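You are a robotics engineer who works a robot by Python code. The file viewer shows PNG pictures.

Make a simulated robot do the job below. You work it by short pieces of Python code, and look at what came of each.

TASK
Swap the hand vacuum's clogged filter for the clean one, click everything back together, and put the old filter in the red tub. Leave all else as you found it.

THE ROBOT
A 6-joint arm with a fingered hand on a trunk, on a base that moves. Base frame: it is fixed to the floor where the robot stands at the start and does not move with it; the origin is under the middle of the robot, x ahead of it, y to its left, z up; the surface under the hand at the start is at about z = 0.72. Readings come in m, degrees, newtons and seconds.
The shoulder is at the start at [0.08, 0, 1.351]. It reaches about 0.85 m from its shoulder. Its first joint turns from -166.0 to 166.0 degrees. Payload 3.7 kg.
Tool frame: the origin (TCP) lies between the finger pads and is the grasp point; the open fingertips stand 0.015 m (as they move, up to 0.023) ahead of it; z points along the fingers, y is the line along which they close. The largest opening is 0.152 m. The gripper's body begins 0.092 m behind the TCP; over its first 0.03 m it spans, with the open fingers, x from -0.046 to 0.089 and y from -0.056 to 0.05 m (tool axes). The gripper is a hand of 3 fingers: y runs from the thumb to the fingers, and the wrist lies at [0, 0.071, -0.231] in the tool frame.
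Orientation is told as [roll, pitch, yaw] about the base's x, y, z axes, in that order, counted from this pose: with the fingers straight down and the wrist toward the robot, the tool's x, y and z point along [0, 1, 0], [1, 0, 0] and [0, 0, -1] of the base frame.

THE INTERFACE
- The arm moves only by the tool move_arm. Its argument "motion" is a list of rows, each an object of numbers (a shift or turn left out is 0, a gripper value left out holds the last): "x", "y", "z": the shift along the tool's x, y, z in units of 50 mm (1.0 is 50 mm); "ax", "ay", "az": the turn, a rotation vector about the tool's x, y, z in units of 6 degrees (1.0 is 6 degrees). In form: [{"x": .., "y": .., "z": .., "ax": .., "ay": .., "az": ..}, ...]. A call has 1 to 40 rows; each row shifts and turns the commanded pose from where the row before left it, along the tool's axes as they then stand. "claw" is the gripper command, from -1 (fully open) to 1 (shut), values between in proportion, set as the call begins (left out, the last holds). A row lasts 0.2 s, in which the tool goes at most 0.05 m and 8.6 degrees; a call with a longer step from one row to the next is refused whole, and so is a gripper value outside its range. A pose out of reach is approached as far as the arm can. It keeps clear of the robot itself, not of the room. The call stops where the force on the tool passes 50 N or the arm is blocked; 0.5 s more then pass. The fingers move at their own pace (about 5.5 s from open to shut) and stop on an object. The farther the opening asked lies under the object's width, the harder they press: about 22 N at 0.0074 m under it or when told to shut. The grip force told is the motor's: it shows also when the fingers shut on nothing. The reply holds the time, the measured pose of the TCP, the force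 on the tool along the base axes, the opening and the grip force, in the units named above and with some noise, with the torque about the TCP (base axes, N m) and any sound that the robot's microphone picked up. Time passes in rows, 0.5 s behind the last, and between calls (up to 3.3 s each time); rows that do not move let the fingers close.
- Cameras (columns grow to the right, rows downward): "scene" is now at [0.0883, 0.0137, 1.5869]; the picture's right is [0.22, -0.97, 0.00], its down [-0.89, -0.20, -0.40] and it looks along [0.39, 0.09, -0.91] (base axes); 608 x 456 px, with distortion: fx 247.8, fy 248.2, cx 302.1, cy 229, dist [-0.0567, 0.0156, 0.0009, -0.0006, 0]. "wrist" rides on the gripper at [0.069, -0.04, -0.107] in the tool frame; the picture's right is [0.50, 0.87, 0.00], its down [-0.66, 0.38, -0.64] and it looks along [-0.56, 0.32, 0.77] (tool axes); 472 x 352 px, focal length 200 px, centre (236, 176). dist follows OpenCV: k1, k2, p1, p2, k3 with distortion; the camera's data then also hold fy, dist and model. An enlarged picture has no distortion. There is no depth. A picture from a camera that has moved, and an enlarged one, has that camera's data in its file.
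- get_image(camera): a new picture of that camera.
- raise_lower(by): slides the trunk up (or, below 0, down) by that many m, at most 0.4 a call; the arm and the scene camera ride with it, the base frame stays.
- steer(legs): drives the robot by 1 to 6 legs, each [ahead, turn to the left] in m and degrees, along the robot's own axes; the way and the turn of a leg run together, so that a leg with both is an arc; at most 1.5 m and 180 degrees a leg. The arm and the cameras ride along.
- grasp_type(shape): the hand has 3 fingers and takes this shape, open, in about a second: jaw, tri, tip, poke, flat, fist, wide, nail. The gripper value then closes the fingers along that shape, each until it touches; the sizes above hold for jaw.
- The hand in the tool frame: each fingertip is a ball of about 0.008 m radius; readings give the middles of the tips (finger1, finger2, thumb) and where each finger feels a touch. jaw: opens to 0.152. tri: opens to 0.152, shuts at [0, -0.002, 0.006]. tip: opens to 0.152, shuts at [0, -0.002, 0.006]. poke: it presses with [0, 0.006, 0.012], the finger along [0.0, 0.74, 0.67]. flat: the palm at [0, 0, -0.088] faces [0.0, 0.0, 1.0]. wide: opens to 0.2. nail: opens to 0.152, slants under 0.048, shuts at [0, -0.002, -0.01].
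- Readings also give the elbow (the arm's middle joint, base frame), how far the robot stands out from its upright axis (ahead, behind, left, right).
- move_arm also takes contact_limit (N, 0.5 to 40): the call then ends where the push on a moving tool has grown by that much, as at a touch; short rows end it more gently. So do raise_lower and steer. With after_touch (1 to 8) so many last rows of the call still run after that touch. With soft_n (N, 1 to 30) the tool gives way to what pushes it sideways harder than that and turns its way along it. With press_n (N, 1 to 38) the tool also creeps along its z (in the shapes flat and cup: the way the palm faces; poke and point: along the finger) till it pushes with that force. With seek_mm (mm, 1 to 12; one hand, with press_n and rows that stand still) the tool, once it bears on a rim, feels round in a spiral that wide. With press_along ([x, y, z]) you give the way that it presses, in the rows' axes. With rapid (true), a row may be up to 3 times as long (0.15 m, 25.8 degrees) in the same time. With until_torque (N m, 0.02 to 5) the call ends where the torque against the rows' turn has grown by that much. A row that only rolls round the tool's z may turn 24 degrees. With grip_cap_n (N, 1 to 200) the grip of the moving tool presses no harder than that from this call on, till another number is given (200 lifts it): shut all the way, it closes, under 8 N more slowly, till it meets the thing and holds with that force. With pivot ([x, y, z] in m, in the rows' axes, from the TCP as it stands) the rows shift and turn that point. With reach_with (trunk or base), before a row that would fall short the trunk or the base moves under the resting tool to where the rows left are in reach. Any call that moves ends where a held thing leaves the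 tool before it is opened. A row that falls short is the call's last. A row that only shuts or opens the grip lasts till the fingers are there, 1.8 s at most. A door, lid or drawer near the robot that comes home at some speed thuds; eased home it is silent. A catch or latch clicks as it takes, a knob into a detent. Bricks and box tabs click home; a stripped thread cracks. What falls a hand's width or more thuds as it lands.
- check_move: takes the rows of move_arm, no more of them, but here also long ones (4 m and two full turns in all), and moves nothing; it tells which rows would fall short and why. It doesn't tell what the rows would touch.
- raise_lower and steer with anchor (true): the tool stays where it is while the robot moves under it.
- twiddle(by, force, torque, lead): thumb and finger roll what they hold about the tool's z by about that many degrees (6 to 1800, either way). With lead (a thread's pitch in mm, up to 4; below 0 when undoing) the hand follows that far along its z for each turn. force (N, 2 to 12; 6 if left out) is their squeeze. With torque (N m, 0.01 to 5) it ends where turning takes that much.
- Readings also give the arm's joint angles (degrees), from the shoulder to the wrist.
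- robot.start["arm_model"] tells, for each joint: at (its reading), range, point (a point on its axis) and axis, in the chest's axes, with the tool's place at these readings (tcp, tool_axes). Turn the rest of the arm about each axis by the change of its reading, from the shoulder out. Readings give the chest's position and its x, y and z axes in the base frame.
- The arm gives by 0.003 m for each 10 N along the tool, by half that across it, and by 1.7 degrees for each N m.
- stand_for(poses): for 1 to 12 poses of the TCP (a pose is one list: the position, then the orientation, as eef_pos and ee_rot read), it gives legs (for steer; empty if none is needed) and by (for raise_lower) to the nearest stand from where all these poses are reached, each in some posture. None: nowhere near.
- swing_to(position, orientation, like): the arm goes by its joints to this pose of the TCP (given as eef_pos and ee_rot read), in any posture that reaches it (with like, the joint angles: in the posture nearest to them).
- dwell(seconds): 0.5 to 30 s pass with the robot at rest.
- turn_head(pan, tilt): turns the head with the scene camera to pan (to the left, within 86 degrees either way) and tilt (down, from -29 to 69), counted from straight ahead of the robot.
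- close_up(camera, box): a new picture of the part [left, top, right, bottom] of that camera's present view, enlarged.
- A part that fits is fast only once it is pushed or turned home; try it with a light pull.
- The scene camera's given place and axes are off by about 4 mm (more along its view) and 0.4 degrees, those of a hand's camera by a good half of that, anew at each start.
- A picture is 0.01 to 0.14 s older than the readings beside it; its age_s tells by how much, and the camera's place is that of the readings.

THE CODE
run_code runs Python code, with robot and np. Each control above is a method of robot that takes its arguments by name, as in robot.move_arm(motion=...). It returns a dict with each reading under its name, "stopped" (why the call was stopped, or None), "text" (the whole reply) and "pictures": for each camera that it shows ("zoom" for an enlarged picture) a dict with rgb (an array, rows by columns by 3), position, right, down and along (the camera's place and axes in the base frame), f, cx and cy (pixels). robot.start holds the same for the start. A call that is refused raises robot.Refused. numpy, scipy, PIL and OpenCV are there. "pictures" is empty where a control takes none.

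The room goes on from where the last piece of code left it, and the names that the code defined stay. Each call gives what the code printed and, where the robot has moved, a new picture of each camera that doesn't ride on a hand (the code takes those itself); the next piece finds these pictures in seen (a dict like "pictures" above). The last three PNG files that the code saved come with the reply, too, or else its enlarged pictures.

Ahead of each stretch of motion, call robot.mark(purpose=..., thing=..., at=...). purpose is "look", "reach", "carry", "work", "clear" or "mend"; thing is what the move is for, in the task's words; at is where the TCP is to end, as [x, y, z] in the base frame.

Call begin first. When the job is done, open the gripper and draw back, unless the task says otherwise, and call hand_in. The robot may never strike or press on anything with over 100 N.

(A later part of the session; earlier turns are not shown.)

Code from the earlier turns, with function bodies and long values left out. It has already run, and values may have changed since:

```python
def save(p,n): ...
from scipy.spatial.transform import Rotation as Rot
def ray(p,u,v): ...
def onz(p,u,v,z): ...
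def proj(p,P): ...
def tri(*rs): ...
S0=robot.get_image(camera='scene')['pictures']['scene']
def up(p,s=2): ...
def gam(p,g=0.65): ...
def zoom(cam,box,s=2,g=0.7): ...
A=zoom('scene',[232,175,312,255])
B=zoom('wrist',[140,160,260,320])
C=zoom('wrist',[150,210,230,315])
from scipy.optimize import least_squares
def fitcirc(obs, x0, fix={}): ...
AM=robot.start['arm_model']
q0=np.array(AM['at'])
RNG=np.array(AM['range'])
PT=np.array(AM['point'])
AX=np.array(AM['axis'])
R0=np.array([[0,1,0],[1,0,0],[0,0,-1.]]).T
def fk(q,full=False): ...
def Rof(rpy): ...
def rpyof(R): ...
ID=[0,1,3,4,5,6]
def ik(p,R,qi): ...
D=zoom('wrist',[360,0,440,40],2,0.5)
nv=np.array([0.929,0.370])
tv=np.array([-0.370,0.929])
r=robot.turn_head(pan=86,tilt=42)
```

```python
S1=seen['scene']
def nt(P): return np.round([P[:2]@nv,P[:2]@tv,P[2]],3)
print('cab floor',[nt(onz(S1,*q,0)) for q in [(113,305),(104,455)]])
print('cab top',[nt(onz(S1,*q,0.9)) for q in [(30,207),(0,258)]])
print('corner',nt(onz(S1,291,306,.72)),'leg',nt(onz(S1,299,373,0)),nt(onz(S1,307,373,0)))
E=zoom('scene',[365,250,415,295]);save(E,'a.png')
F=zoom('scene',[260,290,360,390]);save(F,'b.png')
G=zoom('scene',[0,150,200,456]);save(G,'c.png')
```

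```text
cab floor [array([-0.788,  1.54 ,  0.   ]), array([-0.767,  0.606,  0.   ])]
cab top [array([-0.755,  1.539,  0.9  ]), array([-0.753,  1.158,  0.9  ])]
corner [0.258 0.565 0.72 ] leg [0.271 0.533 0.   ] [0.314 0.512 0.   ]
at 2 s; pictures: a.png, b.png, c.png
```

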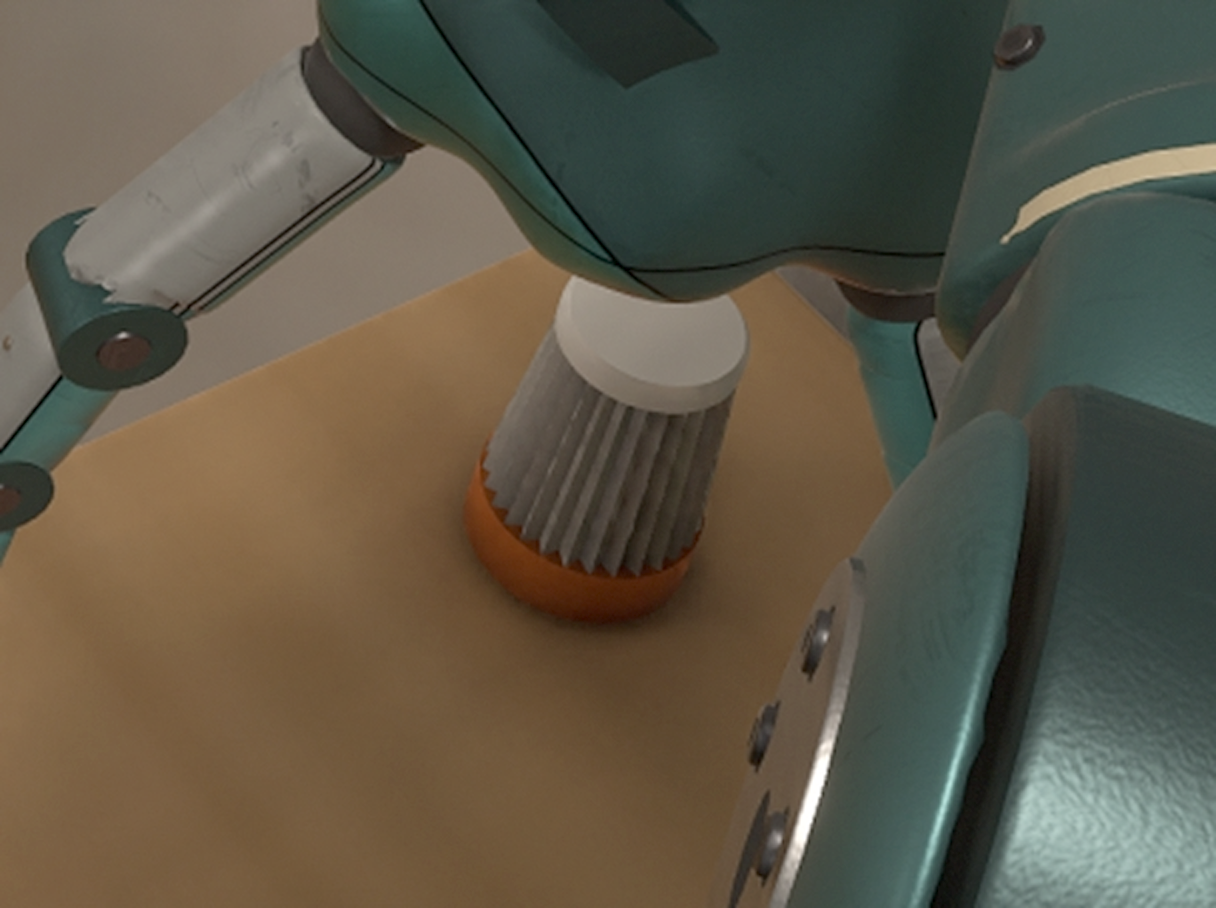

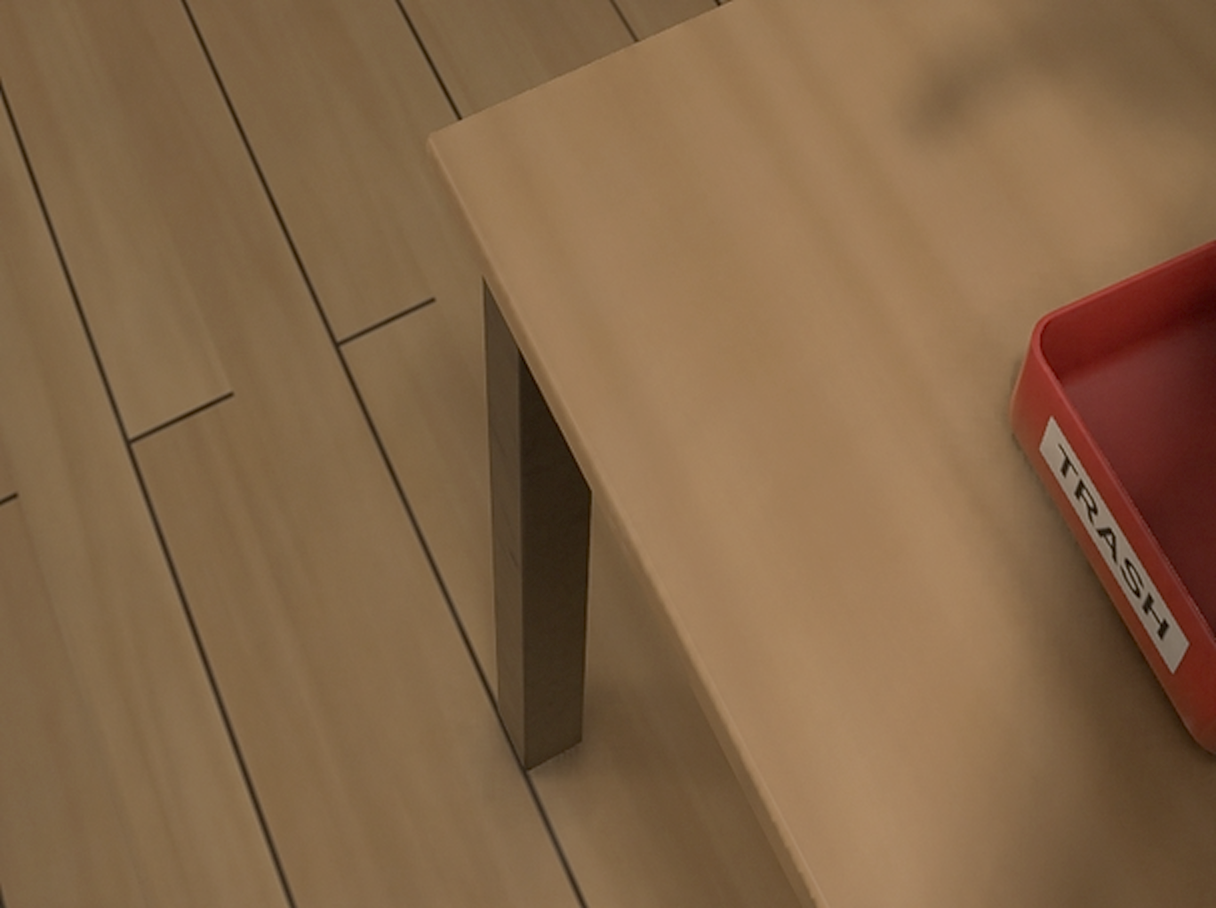

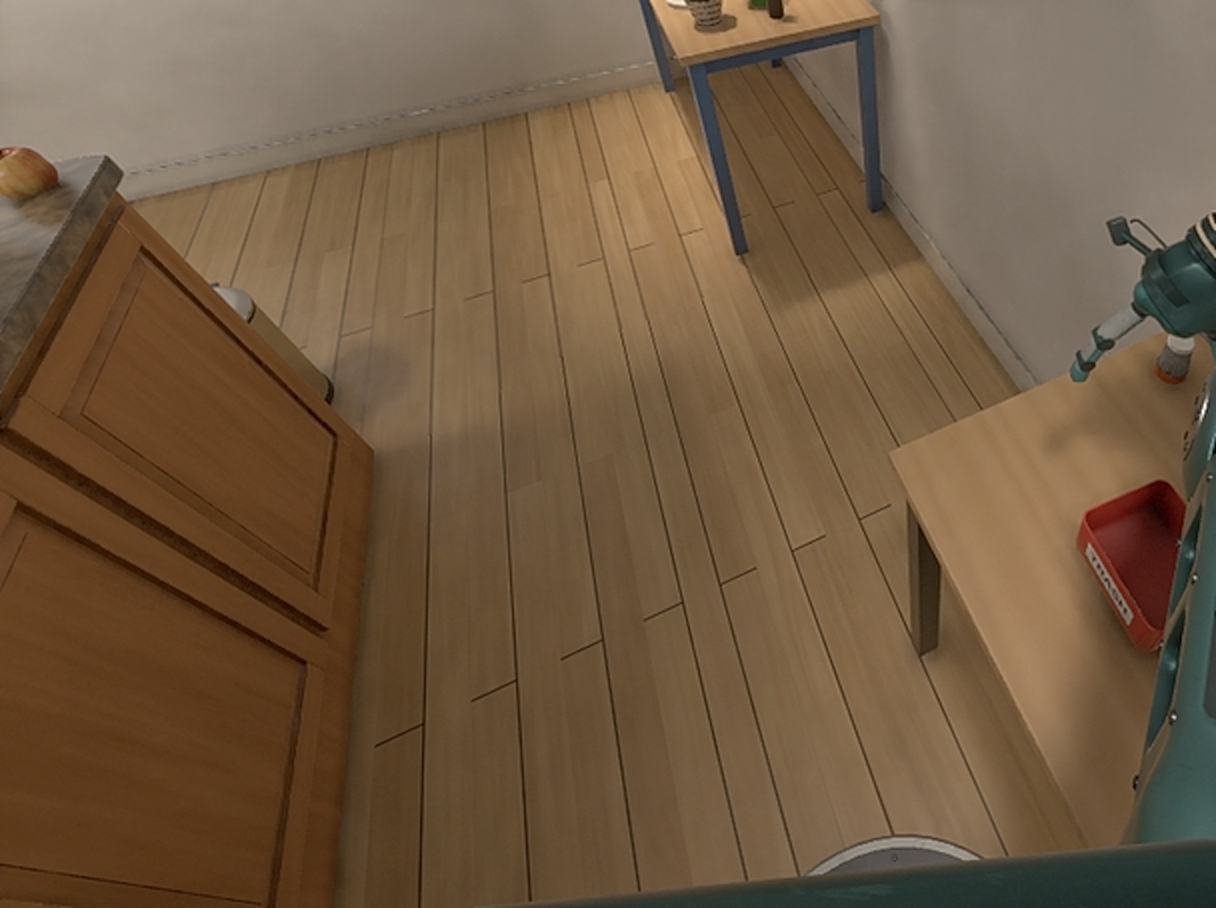

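```python
print('leg',[nt(onz(F,*q,0)) for q in [(528,770),(582,740),(499,718)]],nt(onz(F,429,136,.72)))
fb=fitcirc([(E,[(464,520),(480,565),(530,608),(590,622),(650,612),(685,578)])],[0.465,0.733,0.72,0.025],{2:0.72});print(fb)
ft=fitcirc([(E,[(568,305),(590,355),(640,382),(690,387),(735,365),(747,335),(735,300)])],[0.465,0.733,0.79,0.02],{0:fb[0][0],1:fb[0][1]});print(ft)
fo=fitcirc([(E,[(481,470),(500,525),(560,568),(620,578),(675,565),(703,530)])],[0.465,0.733,0.74,0.025],{0:fb[0][0],1:fb[0][1]});print(fo)
def drive(legs,s=(0,0,0)):
    x,y,h=s;h=np.radians(h);out=[]
    for a,t in legs:
        t=np.radians(t)
        for i in range(50):
            x+=a/50*np.cos(h+t/100);y+=a/50*np.sin(h+t/100);h+=t/50;out.append((x,y,h))
    return np.array(out)
leg=onz(F,528,770,0)[:2]
for legs in ([[0,107],[0.24,0],[0.07,-70]],[[0,104],[0.30,0],[0,-66]],[[0,110],[0.22,0],[0.1,-74]]):
    o=drive(legs);x,y,h=o[-1];s=np.array([x+.08*np.cos(h),y+.08*np.sin(h)])
    print(legs,nt(np.array([x,y,np.degrees(h)])),'leg',np.linalg.norm(o[:,:2]-leg,axis=1).min(),'filter',np.linalg.norm(s-fb[0][:2]),'vac',np.linalg.norm(s-[.386,.188]))
save(zoom('scene',[190,85,295,170]),'a.png')
```

```text
leg [array([0.277, 0.516, 0.   ]), array([0.318, 0.516, 0.   ]), array([0.273, 0.553, 0.   ])] [0.255 0.57  0.72 ]
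(array([0.473 , 0.7339, 0.72  , 0.0244]), array([ 1.4, -1.1, -2.4,  1.5,  1.8, -1.4]))
(array([0.473 , 0.7339, 0.7951, 0.0187]), array([ 1.5, -2.9, -0.8,  0.6,  2.2, -0.1, -1.8]))
(array([0.473 , 0.7339, 0.7359, 0.0242]), array([ 2. , -1.3, -1. ,  1.4,  0. , -1.2]))
[[0, 107], [0.24, 0], [0.07, -70]] [ 0.062  0.29  37.   ] leg 0.3120700743711429 filter 0.6047156023027536 vac 0.4018895777429033
[[0, 104], [0.3, 0], [0, -66]] [ 0.04   0.297 38.   ] leg 0.3220919123475989 filter 0.6226842540604014 vac 0.42385902213358867
[[0, 110], [0.22, 0], [0.1, -74]] [ 0.065  0.293 36.   ] leg 0.30782117687844784 filter 0.6009089630759418 vac 0.4004393179024481
at 2 s; pictures: a.png
```

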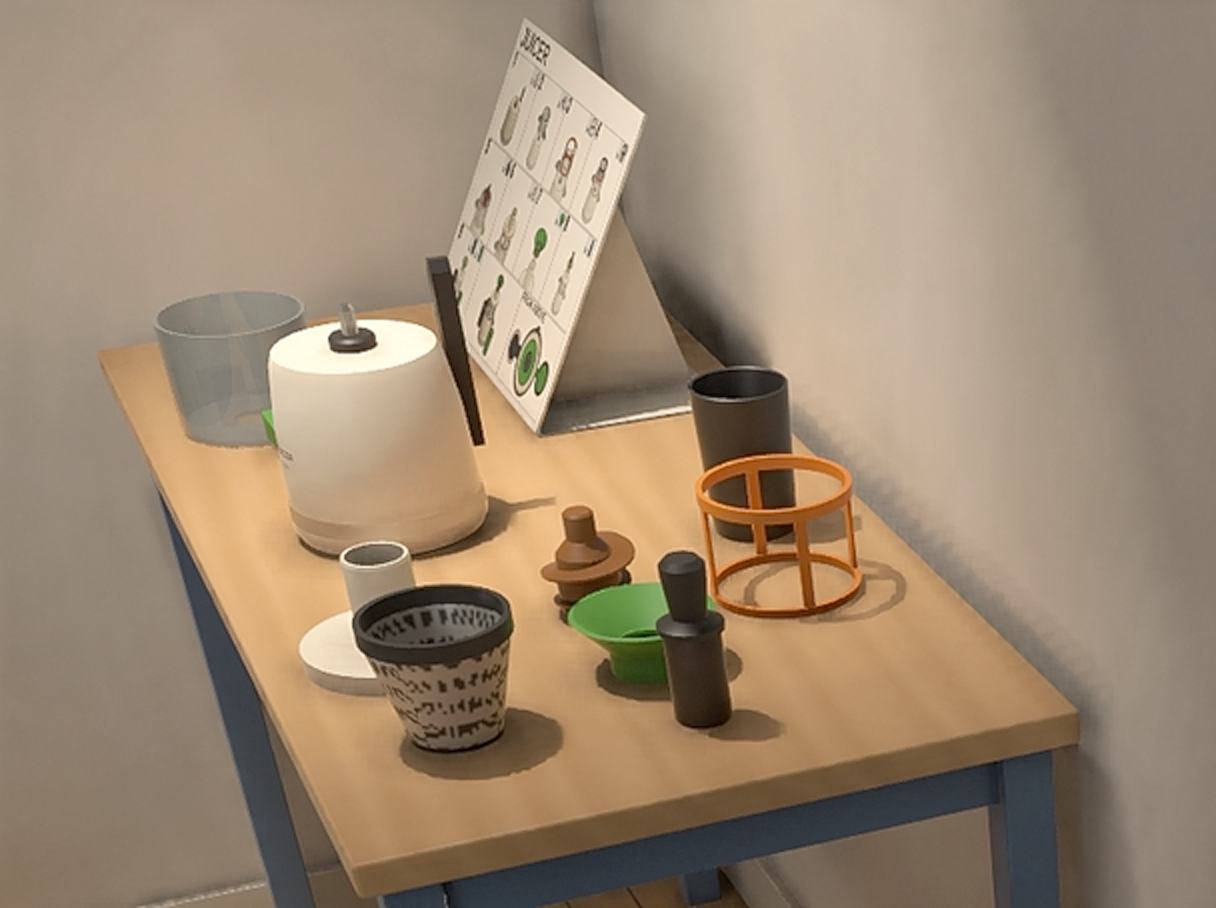

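```python
robot.mark(purpose='reach',thing='hand vacuum',at=[-0.15,0.906,1.034])
r=robot.steer(legs=[[0,104],[0.32,0],[0,-68]]); print(r['text'])
if not r['stopped']:
    robot.mark(purpose='look',thing='hand vacuum',at=list(r['eef_pos']))
    r=robot.turn_head(pan=-25,tilt=52); print(r['text'])
```

```text
t: 11.4
eef_pos: [-0.1199, 0.9044, 1.0355]
ee_rot: [-0.2, 0.0, 35.8]
ft_force: [-0.3, -0.8, -0.3]
moment: [0.0, -0.02, -0.02]
gripper_width: 0.1517
grasp_force: 0.0
shape: jaw
fingertips: [[0.0726, 0.0419, 0.0064], [-0.0726, 0.0422, 0.0057], [0.0, -0.0839, 0.006]]
joint angles: [-59.8, 69.5, 0.0, 28.1, 37.8, -115.1, 71.0]
elbow: [-0.0364, 0.6846, 1.266]
trunk travel left (down, up): [-0.712, 0.128]
robot x, y, heading: [-0.0677, 0.3066, 35.7]
stands out: [0.437, 0.268, 0.611, 0.304]
chest position: [-0.0711, 0.3067, 1.3515]
chest axes: [[0.8117, 0.584, 0.0002], [-0.584, 0.8117, -0.0003], [-0.0004, 0.0002, 1.0]]
head pan, tilt: [85.9, 41.9]
t: 13.7
eef_pos: [-0.1199, 0.9044, 1.0354]
ee_rot: [-0.2, 0.0, 35.8]
ft_force: [-0.1, -0.2, 0.7]
moment: [-0.03, -0.02, 0.0]
gripper_width: 0.1517
grasp_force: 0.0
shape: jaw
fingertips: [[0.0726, 0.0419, 0.0064], [-0.0726, 0.0422, 0.0057], [0.0, -0.0839, 0.006]]
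joint angles: [-59.8, 69.6, 0.0, 28.1, 37.8, -115.1, 71.0]
elbow: [-0.0364, 0.6846, 1.266]
trunk travel left (down, up): [-0.712, 0.128]
robot x, y, heading: [-0.0677, 0.3066, 35.8]
stands out: [0.438, 0.268, 0.611, 0.304]
chest position: [-0.0708, 0.3068, 1.3515]
chest axes: [[0.8113, 0.5847, 0.0], [-0.5847, 0.8113, -0.0002], [-0.0001, 0.0002, 1.0]]
head pan, tilt: [-24.8, 52.1]
at 14 s; pictures: scene
```

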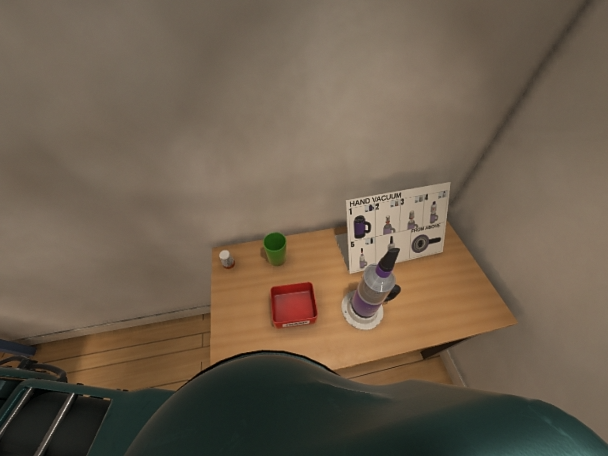

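```python
S2=seen['scene']
A2=zoom('scene',[330,243,420,333]);save(A2,'a.png')
B2=zoom('scene',[205,220,350,335]);save(B2,'b.png')
C2=zoom('scene',[200,240,255,280]);save(C2,'c.png')
```

```text
at 14 s; pictures: a.png, b.png, c.png
```

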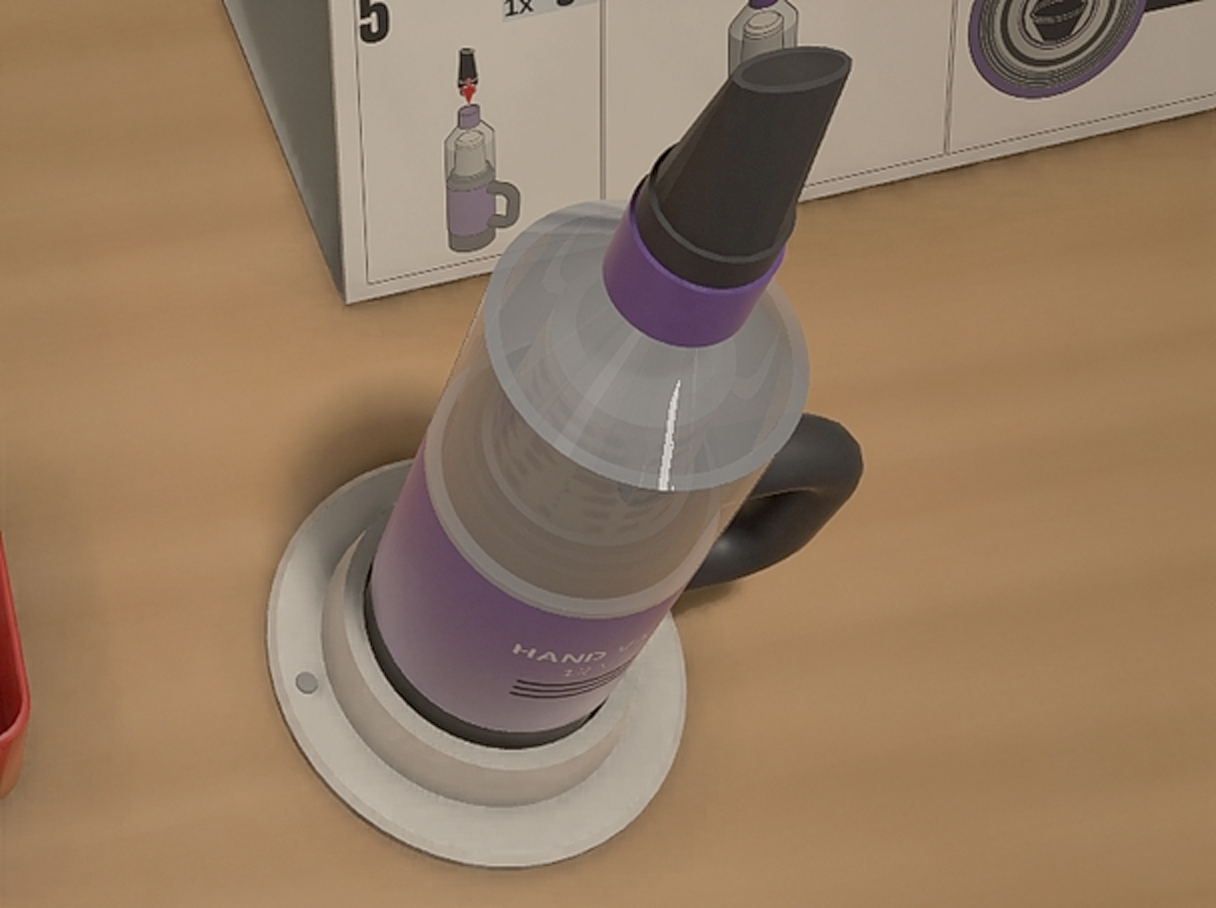

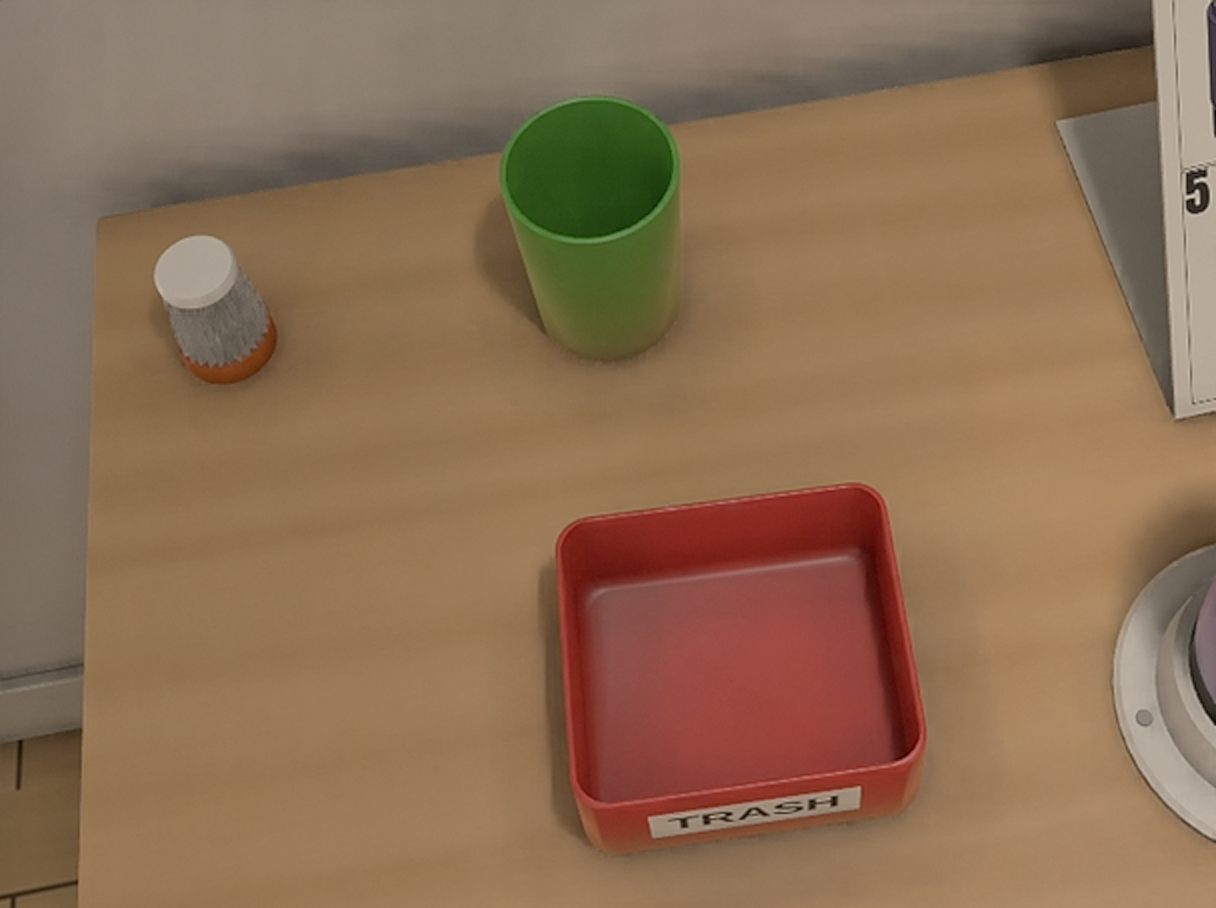

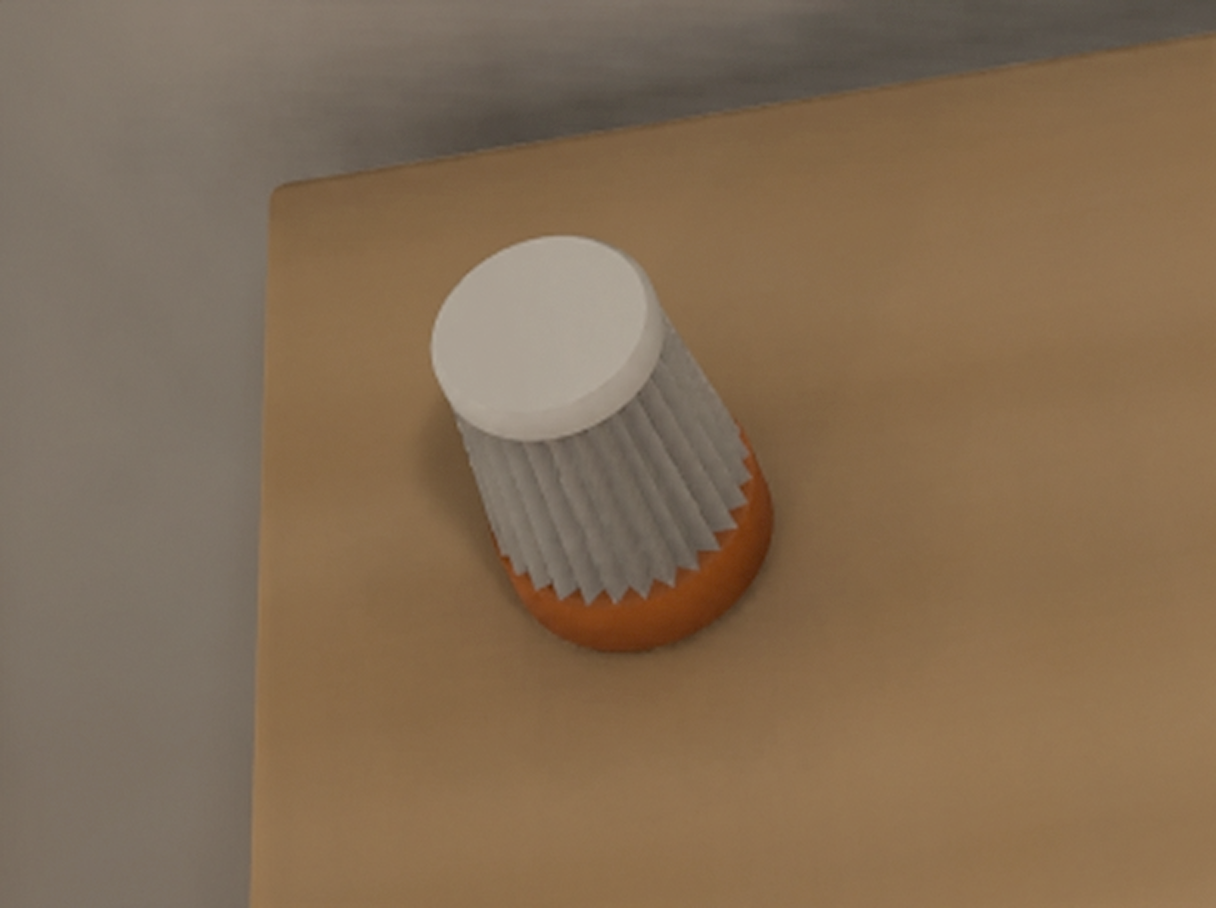

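```python
def corr(p,e):
    q=dict(p); M=np.stack([p['right'],p['down'],p['along']],1)
    q['position']=np.array(p['position'])+M@e[:3]
    M2=M@Rot.from_rotvec(e[3:6]).as_matrix(); q['right'],q['down'],q['along']=M2.T
    q['f']=p['f']*(1+e[6])
    return q
def circres(p,pts,x,y,z,r):
    pts=np.array(pts,float)
    M=np.stack([p['right'],p['down'],p['along']],0); K=np.array([[p['f'],0,p['cx']],[0,p['f'],p['cy']],[0,0,1]])
    H=K@M@np.stack([[r,0,0],[0,r,0],np.array([x,y,z])-p['position']],1); Hi=np.linalg.inv(H)
    Q=Hi.T@np.diag([1,1,-1.])@Hi; h=np.c_[pts,np.ones(len(pts))]; g=h@Q
    return (g*h).sum(1)/(2*np.linalg.norm(g[:,:2],axis=1))
PAR=dict(vx=.386,vy=.188,shz=.971,binr=.045,boz=.876,nbz=1.005,nr=.02,ntz=1.036,ctz=1.049,cr=.0186,dkz=.724,dkr=.077,tipz=1.11,fx=.473,fy=.734,tz=.72,fbr=.0244,ftz=.795,ftr=.0187)
OBS=[('s',A,[(357,415),(385,505),(450,558),(530,572),(620,555),(690,492),(721,400),(690,310),(610,258),(385,328)],'vx vy shz binr'),
('w',C,[(274,440),(305,405),(400,387),(480,394),(560,423),(591,466)],'vx vy shz binr'),
('s',A,[(460,683),(520,709),(580,715),(650,699),(720,647),(748,580)],'vx vy boz binr'),
('w',C,[(368,125),(410,100),(470,91),(540,101),(600,136),(620,160)],'vx vy boz binr'),
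('s',A,[(440,370),(470,400),(515,410),(560,399),(595,365),(604,330)],'vx vy nbz nr'),
('w',C,[(333,583),(360,571),(400,568),(450,579),(481,597)],'vx vy nbz nr'),
('s',A,[(412,280),(440,325),(495,345),(550,327),(583,280),(584,245)],'vx vy ntz nr'),
('s',A,[(406,240),(430,290),(485,310),(540,292),(573,245),(566,205)],'vx vy ctz cr'),
('w',B,[(362,115),(385,65),(430,42),(480,38),(540,56),(585,96),(594,130),(570,180)],'vx vy dkz dkr'),
('s',A2,[(269,630),(290,540),(350,482),(400,464),(300,735),(400,835),(510,865),(620,828),(686,700),(675,625)],'vx vy dkz dkr'),
('s',A2,[(484,315),(505,385),(570,458),(670,491),(760,465),(808,370),(785,295),(590,201),(520,235)],'vx vy shz binr'),
('s',A2,[(424,460),(445,530),(510,595),(590,617),(660,603)],'vx vy boz binr'),
('s',A2,[(603,275),(620,315),(655,340),(695,347),(735,332)],'vx vy nbz nr'),
('s',A2,[(630,215),(650,262),(690,288),(735,293),(775,270)],'vx vy ntz nr'),
('s',A2,[(650,185),(670,235),(710,259),(750,262),(785,243),(795,215)],'vx vy ctz cr'),
('s',E,[(464,520),(480,565),(530,608),(590,622),(650,612),(685,578)],'fx fy tz fbr'),
('s',E,[(568,305),(590,355),(640,382),(690,387),(735,365),(747,335),(735,300)],'fx fy ftz ftr'),
('s',C2,[(530,610),(570,641),(620,652),(690,637),(750,587),(773,525)],'fx fy tz fbr'),
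('s',C2,[(432,345),(460,280),(520,241),(570,236),(625,258),(646,305),(620,365),(560,405),(500,412),(450,390)],'fx fy ftz ftr'),
('w',D,[(255,5),(290,48),(335,68)],'fx fy tz fbr')]
POBS=[('s',A,(443,80),'vx vy tipz'),('s',A2,(792,69),'vx vy tipz')]
PRI={'tz':(.72,.004)}
def bundle(verbose=True):
    global ES,EW
    ks=list(PAR)
    def res(x):
        P=dict(zip(ks,x[14:])); e={'s':x[:7],'w':x[7:14]}; out=[]
        for c,p,pts,n in OBS:
            out.append(circres(corr(p,e[c]),pts,*[P[k] for k in n.split()])/2.5)
        for c,p,uv,n in POBS:
            out.append((proj(corr(p,e[c]),[P[k] for k in n.split()])[0]-uv)/2)
        out.append(x[:7]/[.004,.004,.006,.006,.006,.006,.004]); out.append(x[7:14]/[.002,.002,.003,.004,.004,.004,.004])
        out.append([(P[k]-m)/s for k,(m,s) in PRI.items()])
        res.parts=out
        return np.concatenate(out)
    s=least_squares(res,np.r_[np.zeros(14),[PAR[k] for k in ks]],x_scale=.001)
    sd=np.sqrt(np.diag(np.linalg.pinv(s.jac.T@s.jac)))
    ES,EW=s.x[:7],s.x[7:14]; PAR.update(zip(ks,s.x[14:])); res(s.x)
    if verbose:
        print(ES,EW); print(', '.join('%s %.4f(%.1f)'%(k,PAR[k],1000*d) for k,d in zip(ks,sd[14:]))); print([round(float(np.sqrt(np.mean(np.square(o)))),1) for o in res.parts])
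bundle()
B2c=corr(B2,ES)
for z in (.77,.78): print('tub',[nt(onz(B2c,*q,z)) for q in [(553,523),(882,481),(931,758),(574,810)]])
print('tub bottom',nt(onz(B2c,750,835,.72)))
cb=fitcirc([(B2c,[(548,332),(575,354),(610,360),(650,346),(677,310)])],[.55,.53,.72,.035],{2:.72});print(cb,nt(cb[0][:3]))
print(fitcirc([(B2c,[(500,175),(540,235),(590,243),(650,220),(679,160),(600,96),(530,120)])],[.55,.53,.82,.035],{0:cb[0][0],1:cb[0][1]}))
print('card',nt(onz(B2c,1175,419,.72)),nt(onz(B2c,1057,121,.72)), nt(tri(ray(S2,346,200),ray(S0,253,130))[0]))
print('wall',nt(onz(S2,120,322,0.07)),nt(onz(S2,120,328,0)))
```

```text
[-0.001  -0.0022  0.0058 -0.0073 -0.0013  0.001   0.0007] [-0.0011 -0.0002  0.0026 -0.0004 -0.0008 -0.0043  0.002 ]
vx 0.3834(0.9), vy 0.1872(1.0), shz 0.9700(2.4), binr 0.0450(0.1), boz 0.8749(2.5), nbz 1.0053(2.5), nr 0.0198(0.2), ntz 1.0362(2.4), ctz 1.0494(2.4), cr 0.0183(0.2), dkz 0.7223(2.8), dkr 0.0745(0.3), tipz 1.1103(2.3), fx 0.4655(1.2), fy 0.7270(2.4), tz 0.7212(3.7), fbr 0.0239(0.3), ftz 0.7965(3.4), ftr 0.0183(0.2)
[0.6, 0.3, 1.7, 0.3, 0.3, 0.5, 0.8, 0.4, 0.5, 0.7, 0.6, 0.3, 0.4, 0.6, 0.3, 0.7, 0.7, 0.7, 0.6, 0.3, 0.3, 0.2, 0.6, 0.6, 0.3]
tub [array([0.548, 0.347, 0.77 ]), array([0.54 , 0.194, 0.77 ]), array([0.411, 0.201, 0.77 ]), array([0.419, 0.353, 0.77 ])]
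tub [array([0.544, 0.347, 0.78 ]), array([0.536, 0.196, 0.78 ]), array([0.408, 0.202, 0.78 ]), array([0.415, 0.352, 0.78 ])]
tub bottom [0.409 0.281 0.72 ]
(array([0.5298, 0.5414, 0.72  , 0.0367]), array([ 0. ,  0. , -0.2,  0.2, -0.1])) [0.692 0.307 0.72 ]
(array([0.5298, 0.5414, 0.8405, 0.0425]), array([ 0.8, -0.3,  0.6,  0. , -1.4, -1.1,  1.3]))
card [0.569 0.035 0.72 ] [0.76  0.045 0.72 ] [0.714 0.042 0.995]
wall [0.819 1.329 0.07 ] [ 0.809  1.367 -0.   ]
at 14 s; pictures: none, as the robot has not moved
```

```python
last=r
def st():
    global last
    last=robot.get_image(camera='wrist'); return last
r_=robot.get_image(camera='wrist'); print(r_.keys())
def pose(r=None):
    r=r or last; return np.array(r['eef_pos'],float),Rof(r['ee_rot'])
def chest(r=None):
    r=r or last; return np.array(r['chest position'],float),np.array(r['chest axes'],float).T
def rows_of(path,start=None):
    p,R=start or pose(); rows=[]
    for p2,R2 in path:
        d=R.T@(np.array(p2)-p)/0.05; a=np.degrees(Rot.from_matrix(R.T@R2).as_rotvec())/6
        rows.append(dict(zip(['x','y','z','ax','ay','az'],map(float,np.r_[d,a])))); p,R=np.array(p2),R2
    return rows
cp,cR=chest(); cp2=cp+[0,0,.125]
V=np.array([PAR['vx'],PAR['vy']])
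SH=cp+cR@[.08,0,0]
def bear(P): return np.degrees(np.arctan2(P[1]-SH[1],P[0]-SH[0])),np.hypot(P[1]-SH[1],P[0]-SH[0])
print(bear(V),bear([PAR['fx'],PAR['fy']]))
def ikb(P,yaw,cz,qi=[40,30,0,100,-30,-100,-140]):
    c=np.r_[cp[:2],cz]; return ik(cR.T@(np.array(P)-c),cR.T@Rof([0,0,yaw]),qi)
for yaw in (115,120,125,130):
    print(yaw,[ (np.round(q),round(e,4)) for q,e in (ikb([*V,z],yaw,cp2[2]) for z in (1.15,1.03))])
qa=np.array(last['joint angles']); qb,_=ikb([*V,1.155],125,cp2[2])
for s in np.linspace(0,1,13):
    q=qa+(qb-qa)*s; p,R=fk(q); P=cp2+cR@p; R=cR@R
    print(round(s,2),nt(P),np.round(rpyof(R)))
```

```text
dict_keys(['stopped', 'text', 'taken', 'pictures'])
(np.float64(-23.14561318570106), np.float64(0.42335881175826123)) (np.float64(38.38249235421663), np.float64(0.6014196199867772))
115 [(array([  52.,   28.,    0.,  116.,  -31., -112., -151.]), np.float64(0.0)), (array([  52.,   16.,    0.,  104.,  -29.,  -91., -139.]), np.float64(0.0))]
120 [(array([  52.,   27.,    0.,  117.,  -28., -110., -155.]), np.float64(0.0)), (array([  52.,   16.,    0.,  105.,  -26.,  -89., -144.]), np.float64(0.0))]
125 [(array([  53.,   27.,    0.,  118.,  -25., -109., -158.]), np.float64(0.0)), (array([  53.,   15.,    0.,  106.,  -23.,  -88., -148.]), np.float64(0.0))]
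130 [(array([  54.,   26.,    0.,  119.,  -21., -108., -161.]), np.float64(0.0)), (array([  54.,   15.,    0.,  107.,  -20.,  -86., -153.]), np.float64(0.0))]
0.0 [0.223 0.886 1.16 ] [-0.  0. 36.]
0.08 [0.329 0.895 1.155] [12. -8. 40.]
0.17 [0.432 0.879 1.159] [ 19. -19.  44.]
0.25 [0.523 0.838 1.167] [ 23. -30.  49.]
0.33 [0.598 0.775 1.175] [ 20. -41.  57.]
0.42 [0.653 0.695 1.181] [ 11. -48.  70.]
0.5 [0.687 0.602 1.183] [ -4. -50.  88.]
0.58 [0.698 0.501 1.179] [-17. -46. 105.]
0.67 [0.688 0.396 1.172] [-23. -37. 115.]
0.75 [0.654 0.29  1.163] [-23. -27. 120.]
0.83 [0.598 0.19  1.155] [-19. -16. 122.]
0.92 [0.521 0.102 1.152] [-11.  -7. 124.]
1.0 [0.425 0.032 1.155] [ -0.   0. 125.]
at 14 s; pictures: none, as the robot has not moved
```

```python
def show(r):
    global last
    last=r
    t=r['text'].split('\n')
    skip=('shape','elbow','robot x','stands out','chest axes','head pan')
    print(' | '.join(l for l in t if not l.startswith(skip)),'| STOP:',r['stopped'])
    return r
def resample(dense,vmax=0.04,wmax=7.5,ease=True):
    c=[0]
    for (p,R),(p2,R2) in zip(dense[:-1],dense[1:]):
        c.append(c[-1]+max(np.linalg.norm(p2-p)/vmax,np.degrees(Rot.from_matrix(R.T@R2).magnitude())/wmax,1e-9))
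    c=np.array(c); L=c[-1]
    if ease and L>1.5:
        n=int(np.ceil(L+2)); w=np.minimum(1,np.minimum(np.arange(1,n+1),np.arange(n,0,-1))/3)
    else:
        n=max(1,int(np.ceil(L))); w=np.ones(n)
    s=np.cumsum(w)/w.sum()*L; out=[]
    for x in s:
        i=min(np.searchsorted(c,x),len(c)-1); i=max(i,1); f=(x-c[i-1])/(c[i]-c[i-1])
        (p,R),(p2,R2)=dense[i-1],dense[i]
        out.append((p+(p2-p)*f,R@Rot.from_rotvec(f*Rot.from_matrix(R.T@R2).as_rotvec()).as_matrix()))
    return out
def claw(w): return float(1-2*w/0.152)
YV=120
robot.mark(purpose='reach',thing="hand vacuum's dust bin",at=[*map(float,V),1.155])
show(robot.raise_lower(by=0.125))
cp,cR=chest(); qa=np.array(last['joint angles']); qb,_=ikb([*V,1.155],YV,cp[2])
dense=[]
p0,Ra=pose()
for s in np.linspace(0,1,201):
    w=np.full(7,s); w[[1,3]]=1-(1-s)**2
    p,R=fk(qa+(qb-qa)*w); dense.append((cp+cR@p,Rot.from_matrix(cR@R).as_matrix()))
d0=p0-dense[0][0]; dense=[(p+d0*(1-i/200),R) for i,(p,R) in enumerate(dense)]; dense[-1]=(np.array([*V,1.155]),Rof([0,0,YV]))
path=resample(dense,0.045,8.0); print(len(path))
for p,R in path[::3]: print(nt(p),np.round(rpyof(R)))
rows=rows_of(path); print(robot.check_move(motion=rows)['text'])
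```

```text
t: 15.8 | eef_pos: [-0.1203, 0.9029, 1.1587] | ee_rot: [-0.2, 0.0, 35.8] | ft_force: [0.0, -0.4, 0.6] | moment: [0.02, -0.01, 0.03] | gripper_width: 0.1517 | grasp_force: 0.0 | fingertips: [[0.0726, 0.0419, 0.0064], [-0.0726, 0.0422, 0.0057], [0.0, -0.0839, 0.006]] | joint angles: [-59.9, 69.3, 0.0, 28.3, 37.8, -115.0, 71.0] | trunk travel left (down, up): [-0.837, 0.003] | chest position: [-0.0705, 0.3062, 1.477] | STOP: None
30
[0.237 0.887 1.157] [ 2. -1. 36.]
[0.354 0.897 1.154] [ 16. -13.  40.]
[0.481 0.86  1.168] [ 25. -31.  44.]
[0.582 0.776 1.188] [ 21. -49.  54.]
[0.645 0.66  1.202] [ -3. -58.  81.]
[0.669 0.529 1.202] [-29. -51. 109.]
[0.66  0.396 1.19 ] [-35. -36. 118.]
[0.62  0.27  1.174] [-30. -21. 120.]
[0.553 0.156 1.16 ] [-20.  -9. 119.]
[0.461 0.059 1.154] [ -6.  -1. 120.]
every row is in reach
fingertips at the last pose, as now bent (base frame): [[0.299, 0.188, 1.148], [0.426, 0.261, 1.148], [0.425, 0.115, 1.148]]
at 16 s; pictures: scene
```

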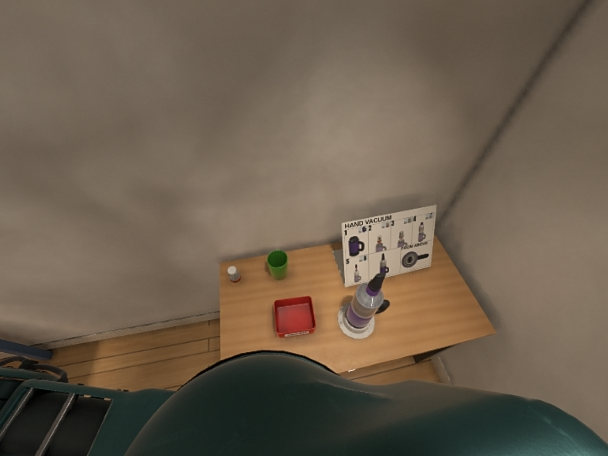

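```python
show(robot.move_arm(motion=rows,claw=claw(0.068)))
W1=gam(up(robot.get_image(camera='wrist')['pictures']['wrist'],2),.8); save(W1,'a.png')
uv=proj(W1,[*V,1.0])[0]/2
W1z=zoom('wrist',[uv[0]-70,uv[1]-60,uv[0]+70,uv[1]+70]); save(W1z,'b.png')
```

```text
t: 22.2 | eef_pos: [0.3856, 0.1863, 1.1548] | ee_rot: [0.0, -0.2, 119.8] | ft_force: [0.0, 0.1, 0.7] | moment: [-0.01, 0.02, 0.03] | gripper_width: 0.0672 | grasp_force: 0.1 | fingertips: [[0.0356, 0.0211, 0.0058], [-0.0354, 0.0211, 0.0054], [-0.0001, -0.0419, 0.0052]] | joint angles: [52.5, 27.7, 0.0, 117.4, -28.2, -111.2, -154.9] | joints allow a turn about the tool's z of: [10.0, -20.0] | trunk travel left (down, up): [-0.837, 0.003] | chest position: [-0.0703, 0.3057, 1.4771] | STOP: None
at 22 s; pictures: scene, a.png, b.png
```

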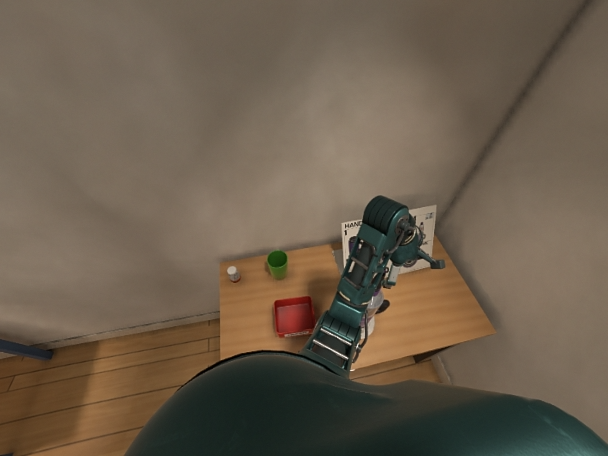

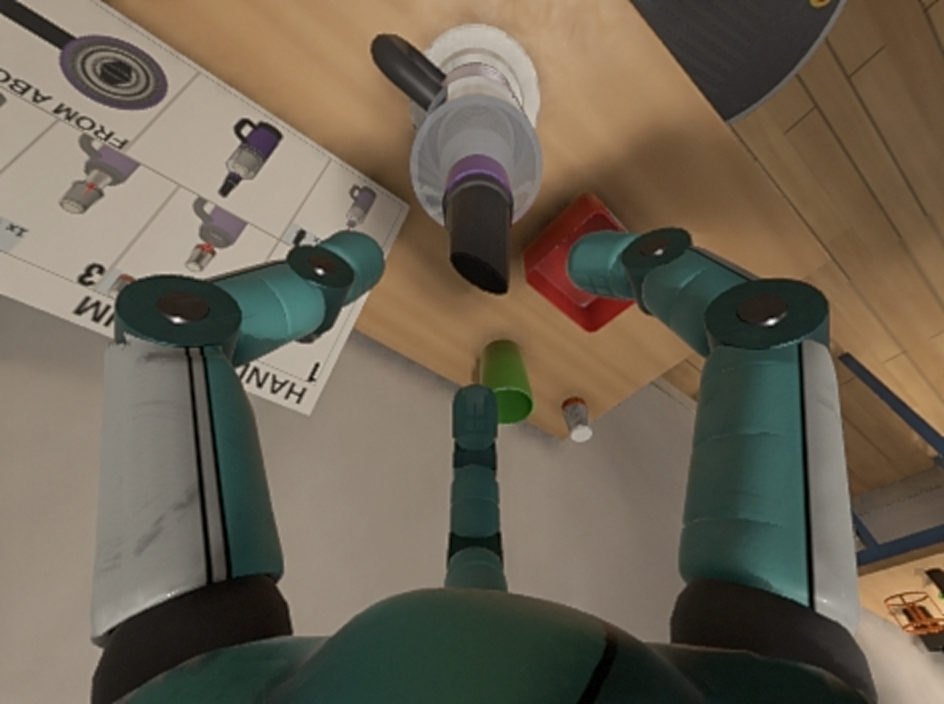

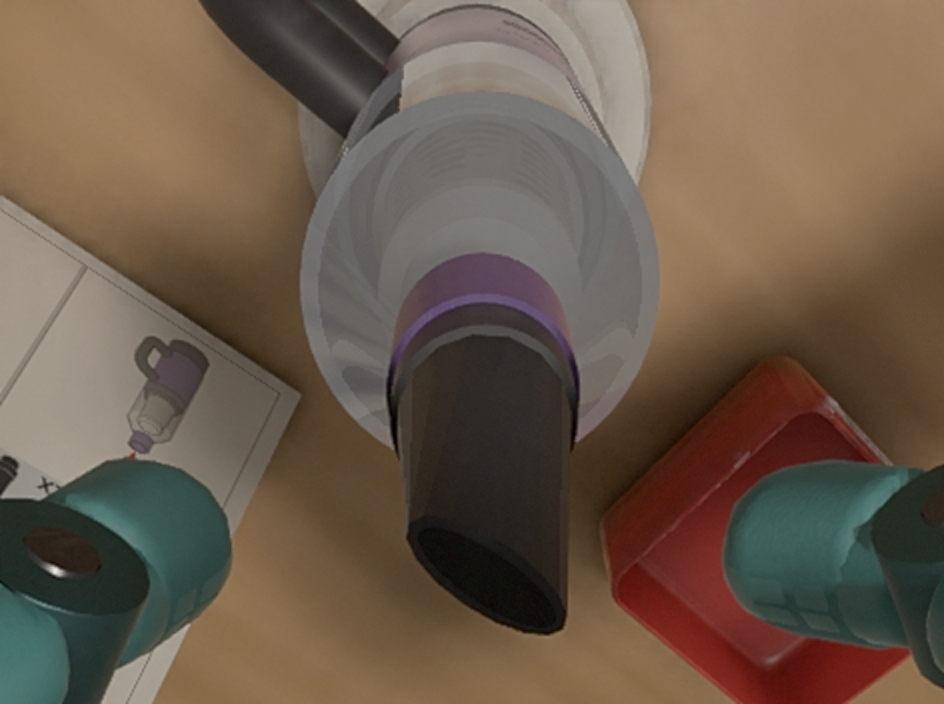

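```python
OBS+=[('w',W1z,[(300,280),(318,195),(380,122),(480,91),(580,123),(640,195),(660,290),(630,385),(590,432),(330,380),(380,440)],'vx vy shz binr'),
('w',W1z,[(410,290),(440,264),(482,253),(525,265),(555,292)],'vx vy nbz nr'),
('w',W1z,[(392,360),(420,316),(482,293),(545,317),(575,362)],'vx vy ntz nr'),
('w',W1z,[(299,120),(650,90),(645,155),(632,10)],'vx vy tz dkr')]
POBS+=[('w',W1z,(487,575),'vx vy tipz')]
bundle()
W1f=zoom('wrist',[260,188,320,232]); save(W1f,'a.png')
W1d=zoom('wrist',[190,0,290,70]); save(W1d,'b.png')
```

```text
[-0.0027 -0.0033  0.005  -0.0058 -0.0018 -0.0013 -0.0026] [-0.0004 -0.0006 -0.0017 -0.0034 -0.0002 -0.0054 -0.0006]
vx 0.3831(0.4), vy 0.1892(0.4), shz 0.9744(1.8), binr 0.0450(0.1), boz 0.8793(1.9), nbz 1.0097(1.8), nr 0.0199(0.2), ntz 1.0402(1.8), ctz 1.0534(1.8), cr 0.0183(0.2), dkz 0.7272(2.1), dkr 0.0746(0.3), tipz 1.1140(1.7), fx 0.4665(1.0), fy 0.7308(1.1), tz 0.7209(2.9), fbr 0.0240(0.3), ftz 0.7965(2.8), ftr 0.0184(0.1)
[0.6, 0.2, 1.7, 0.4, 0.3, 0.5, 0.9, 0.3, 0.7, 0.9, 0.6, 0.5, 0.4, 0.5, 0.3, 0.7, 0.8, 0.7, 0.6, 0.3, 0.7, 0.3, 0.5, 0.8, 0.5, 0.4, 0.1, 0.7, 0.7, 0.2]
at 22 s; pictures: a.png, b.png
```

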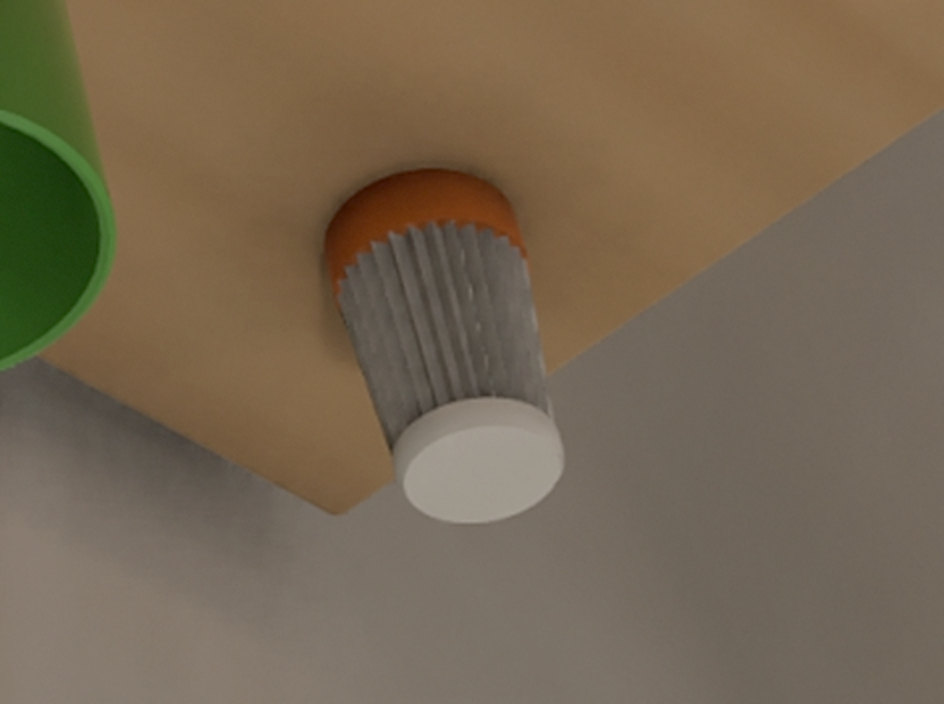

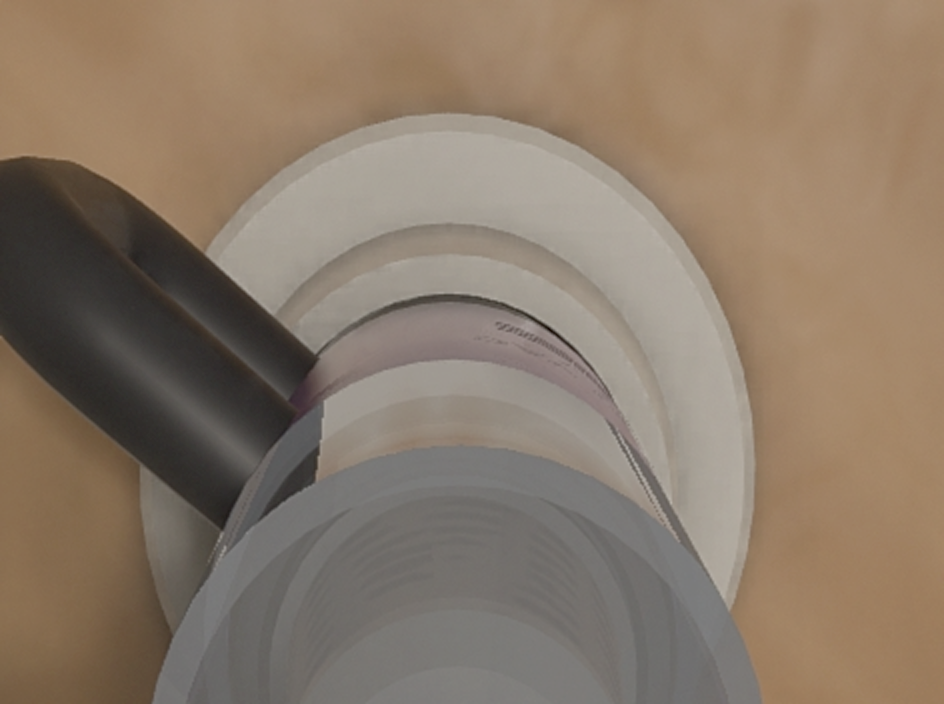

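```python
OBS+=[('w',W1f,[(326,235),(350,197),(395,174),(435,169),(485,180),(512,207)],'fx fy tz fbr'),
('w',W1f,[(403,487),(420,453),(470,429),(530,428),(563,455),(545,495),(480,522),(430,515)],'fx fy ftz ftr'),
('w',W1d,[(225,225),(300,156),(380,122),(450,113),(540,128),(630,181),(700,270),(745,380),(754,480),(740,590),(142,520)],'vx vy tz dkr'),
('w',W1d,[(325,402),(380,372),(450,358),(530,370),(600,412)],'vx vy boz binr')]
bundle()
V=np.array([PAR['vx'],PAR['vy']])
def line(P,yaw=None,R=None,start=None,n=50):
    p,Ra=start or pose(); Rb=R if R is not None else (Rof([0,0,yaw]) if yaw is not None else Ra)
    rv=Rot.from_matrix(Ra.T@Rb).as_rotvec(); P=np.array(P,float)
    return [(p+(P-p)*s,Ra@Rot.from_rotvec(rv*s).as_matrix()) for s in np.linspace(0,1,n)]
def fl(P): return [float(x) for x in P]
T=[*V,PAR['tipz']-0.088+0.007]; print(T)
robot.mark(purpose='reach',thing="hand vacuum's dust bin",at=fl(T))
show(robot.move_arm(motion=rows_of(resample(line(T,YV),0.025))))
W2=gam(up(robot.get_image(camera='wrist')['pictures']['wrist'],2),.7); save(W2,'a.png')
W2z=zoom('wrist',[150,20,320,190]); save(W2z,'b.png')
```

```text
[-0.0042 -0.0021  0.0072 -0.0032 -0.0007 -0.0017 -0.0055] [-0.0008  0.0013 -0.0009  0.0012  0.0015 -0.0065  0.0008]
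vx 0.3837(0.3), vy 0.1901(0.3), shz 0.9740(1.7), binr 0.0450(0.1), boz 0.8793(1.8), nbz 1.0090(1.7), nr 0.0198(0.2), ntz 1.0398(1.8), ctz 1.0531(1.8), cr 0.0183(0.2), dkz 0.7282(2.0), dkr 0.0748(0.2), tipz 1.1139(1.7), fx 0.4651(0.7), fy 0.7293(0.7), tz 0.7255(2.4), fbr 0.0236(0.3), ftz 0.8012(2.3), ftr 0.0183(0.1)
[0.6, 0.5, 1.6, 0.5, 0.3, 0.5, 0.7, 0.3, 0.8, 1.2, 0.8, 0.8, 0.2, 0.3, 0.4, 1.0, 1.1, 0.8, 0.7, 0.7, 0.6, 0.3, 0.4, 0.3, 0.6, 0.6, 0.7, 0.7, 1.3, 0.2, 0.8, 0.9, 0.7, 1.4]
[np.float64(0.38372483512916317), np.float64(0.19010124831246417), np.float64(1.032919096965984)]
t: 24.1 | eef_pos: [0.3797, 0.1917, 1.0335] | ee_rot: [0.1, 0.2, 120.4] | ft_force: [0.6, 0.2, -0.1] | moment: [-0.01, 0.06, -0.05] | gripper_width: 0.0672 | grasp_force: 0.0 | fingertips: [[0.0356, 0.0211, 0.0058], [-0.0354, 0.0211, 0.0054], [-0.0001, -0.0419, 0.0052]] | joint angles: [51.4, 15.0, 0.0, 106.6, -26.8, -90.4, -143.8] | joints allow a turn about the tool's z of: [50.0, -30.0] | trunk travel left (down, up): [-0.837, 0.003] | chest position: [-0.0704, 0.3058, 1.4771] | STOP: None
at 24 s; pictures: scene, a.png, b.png
```

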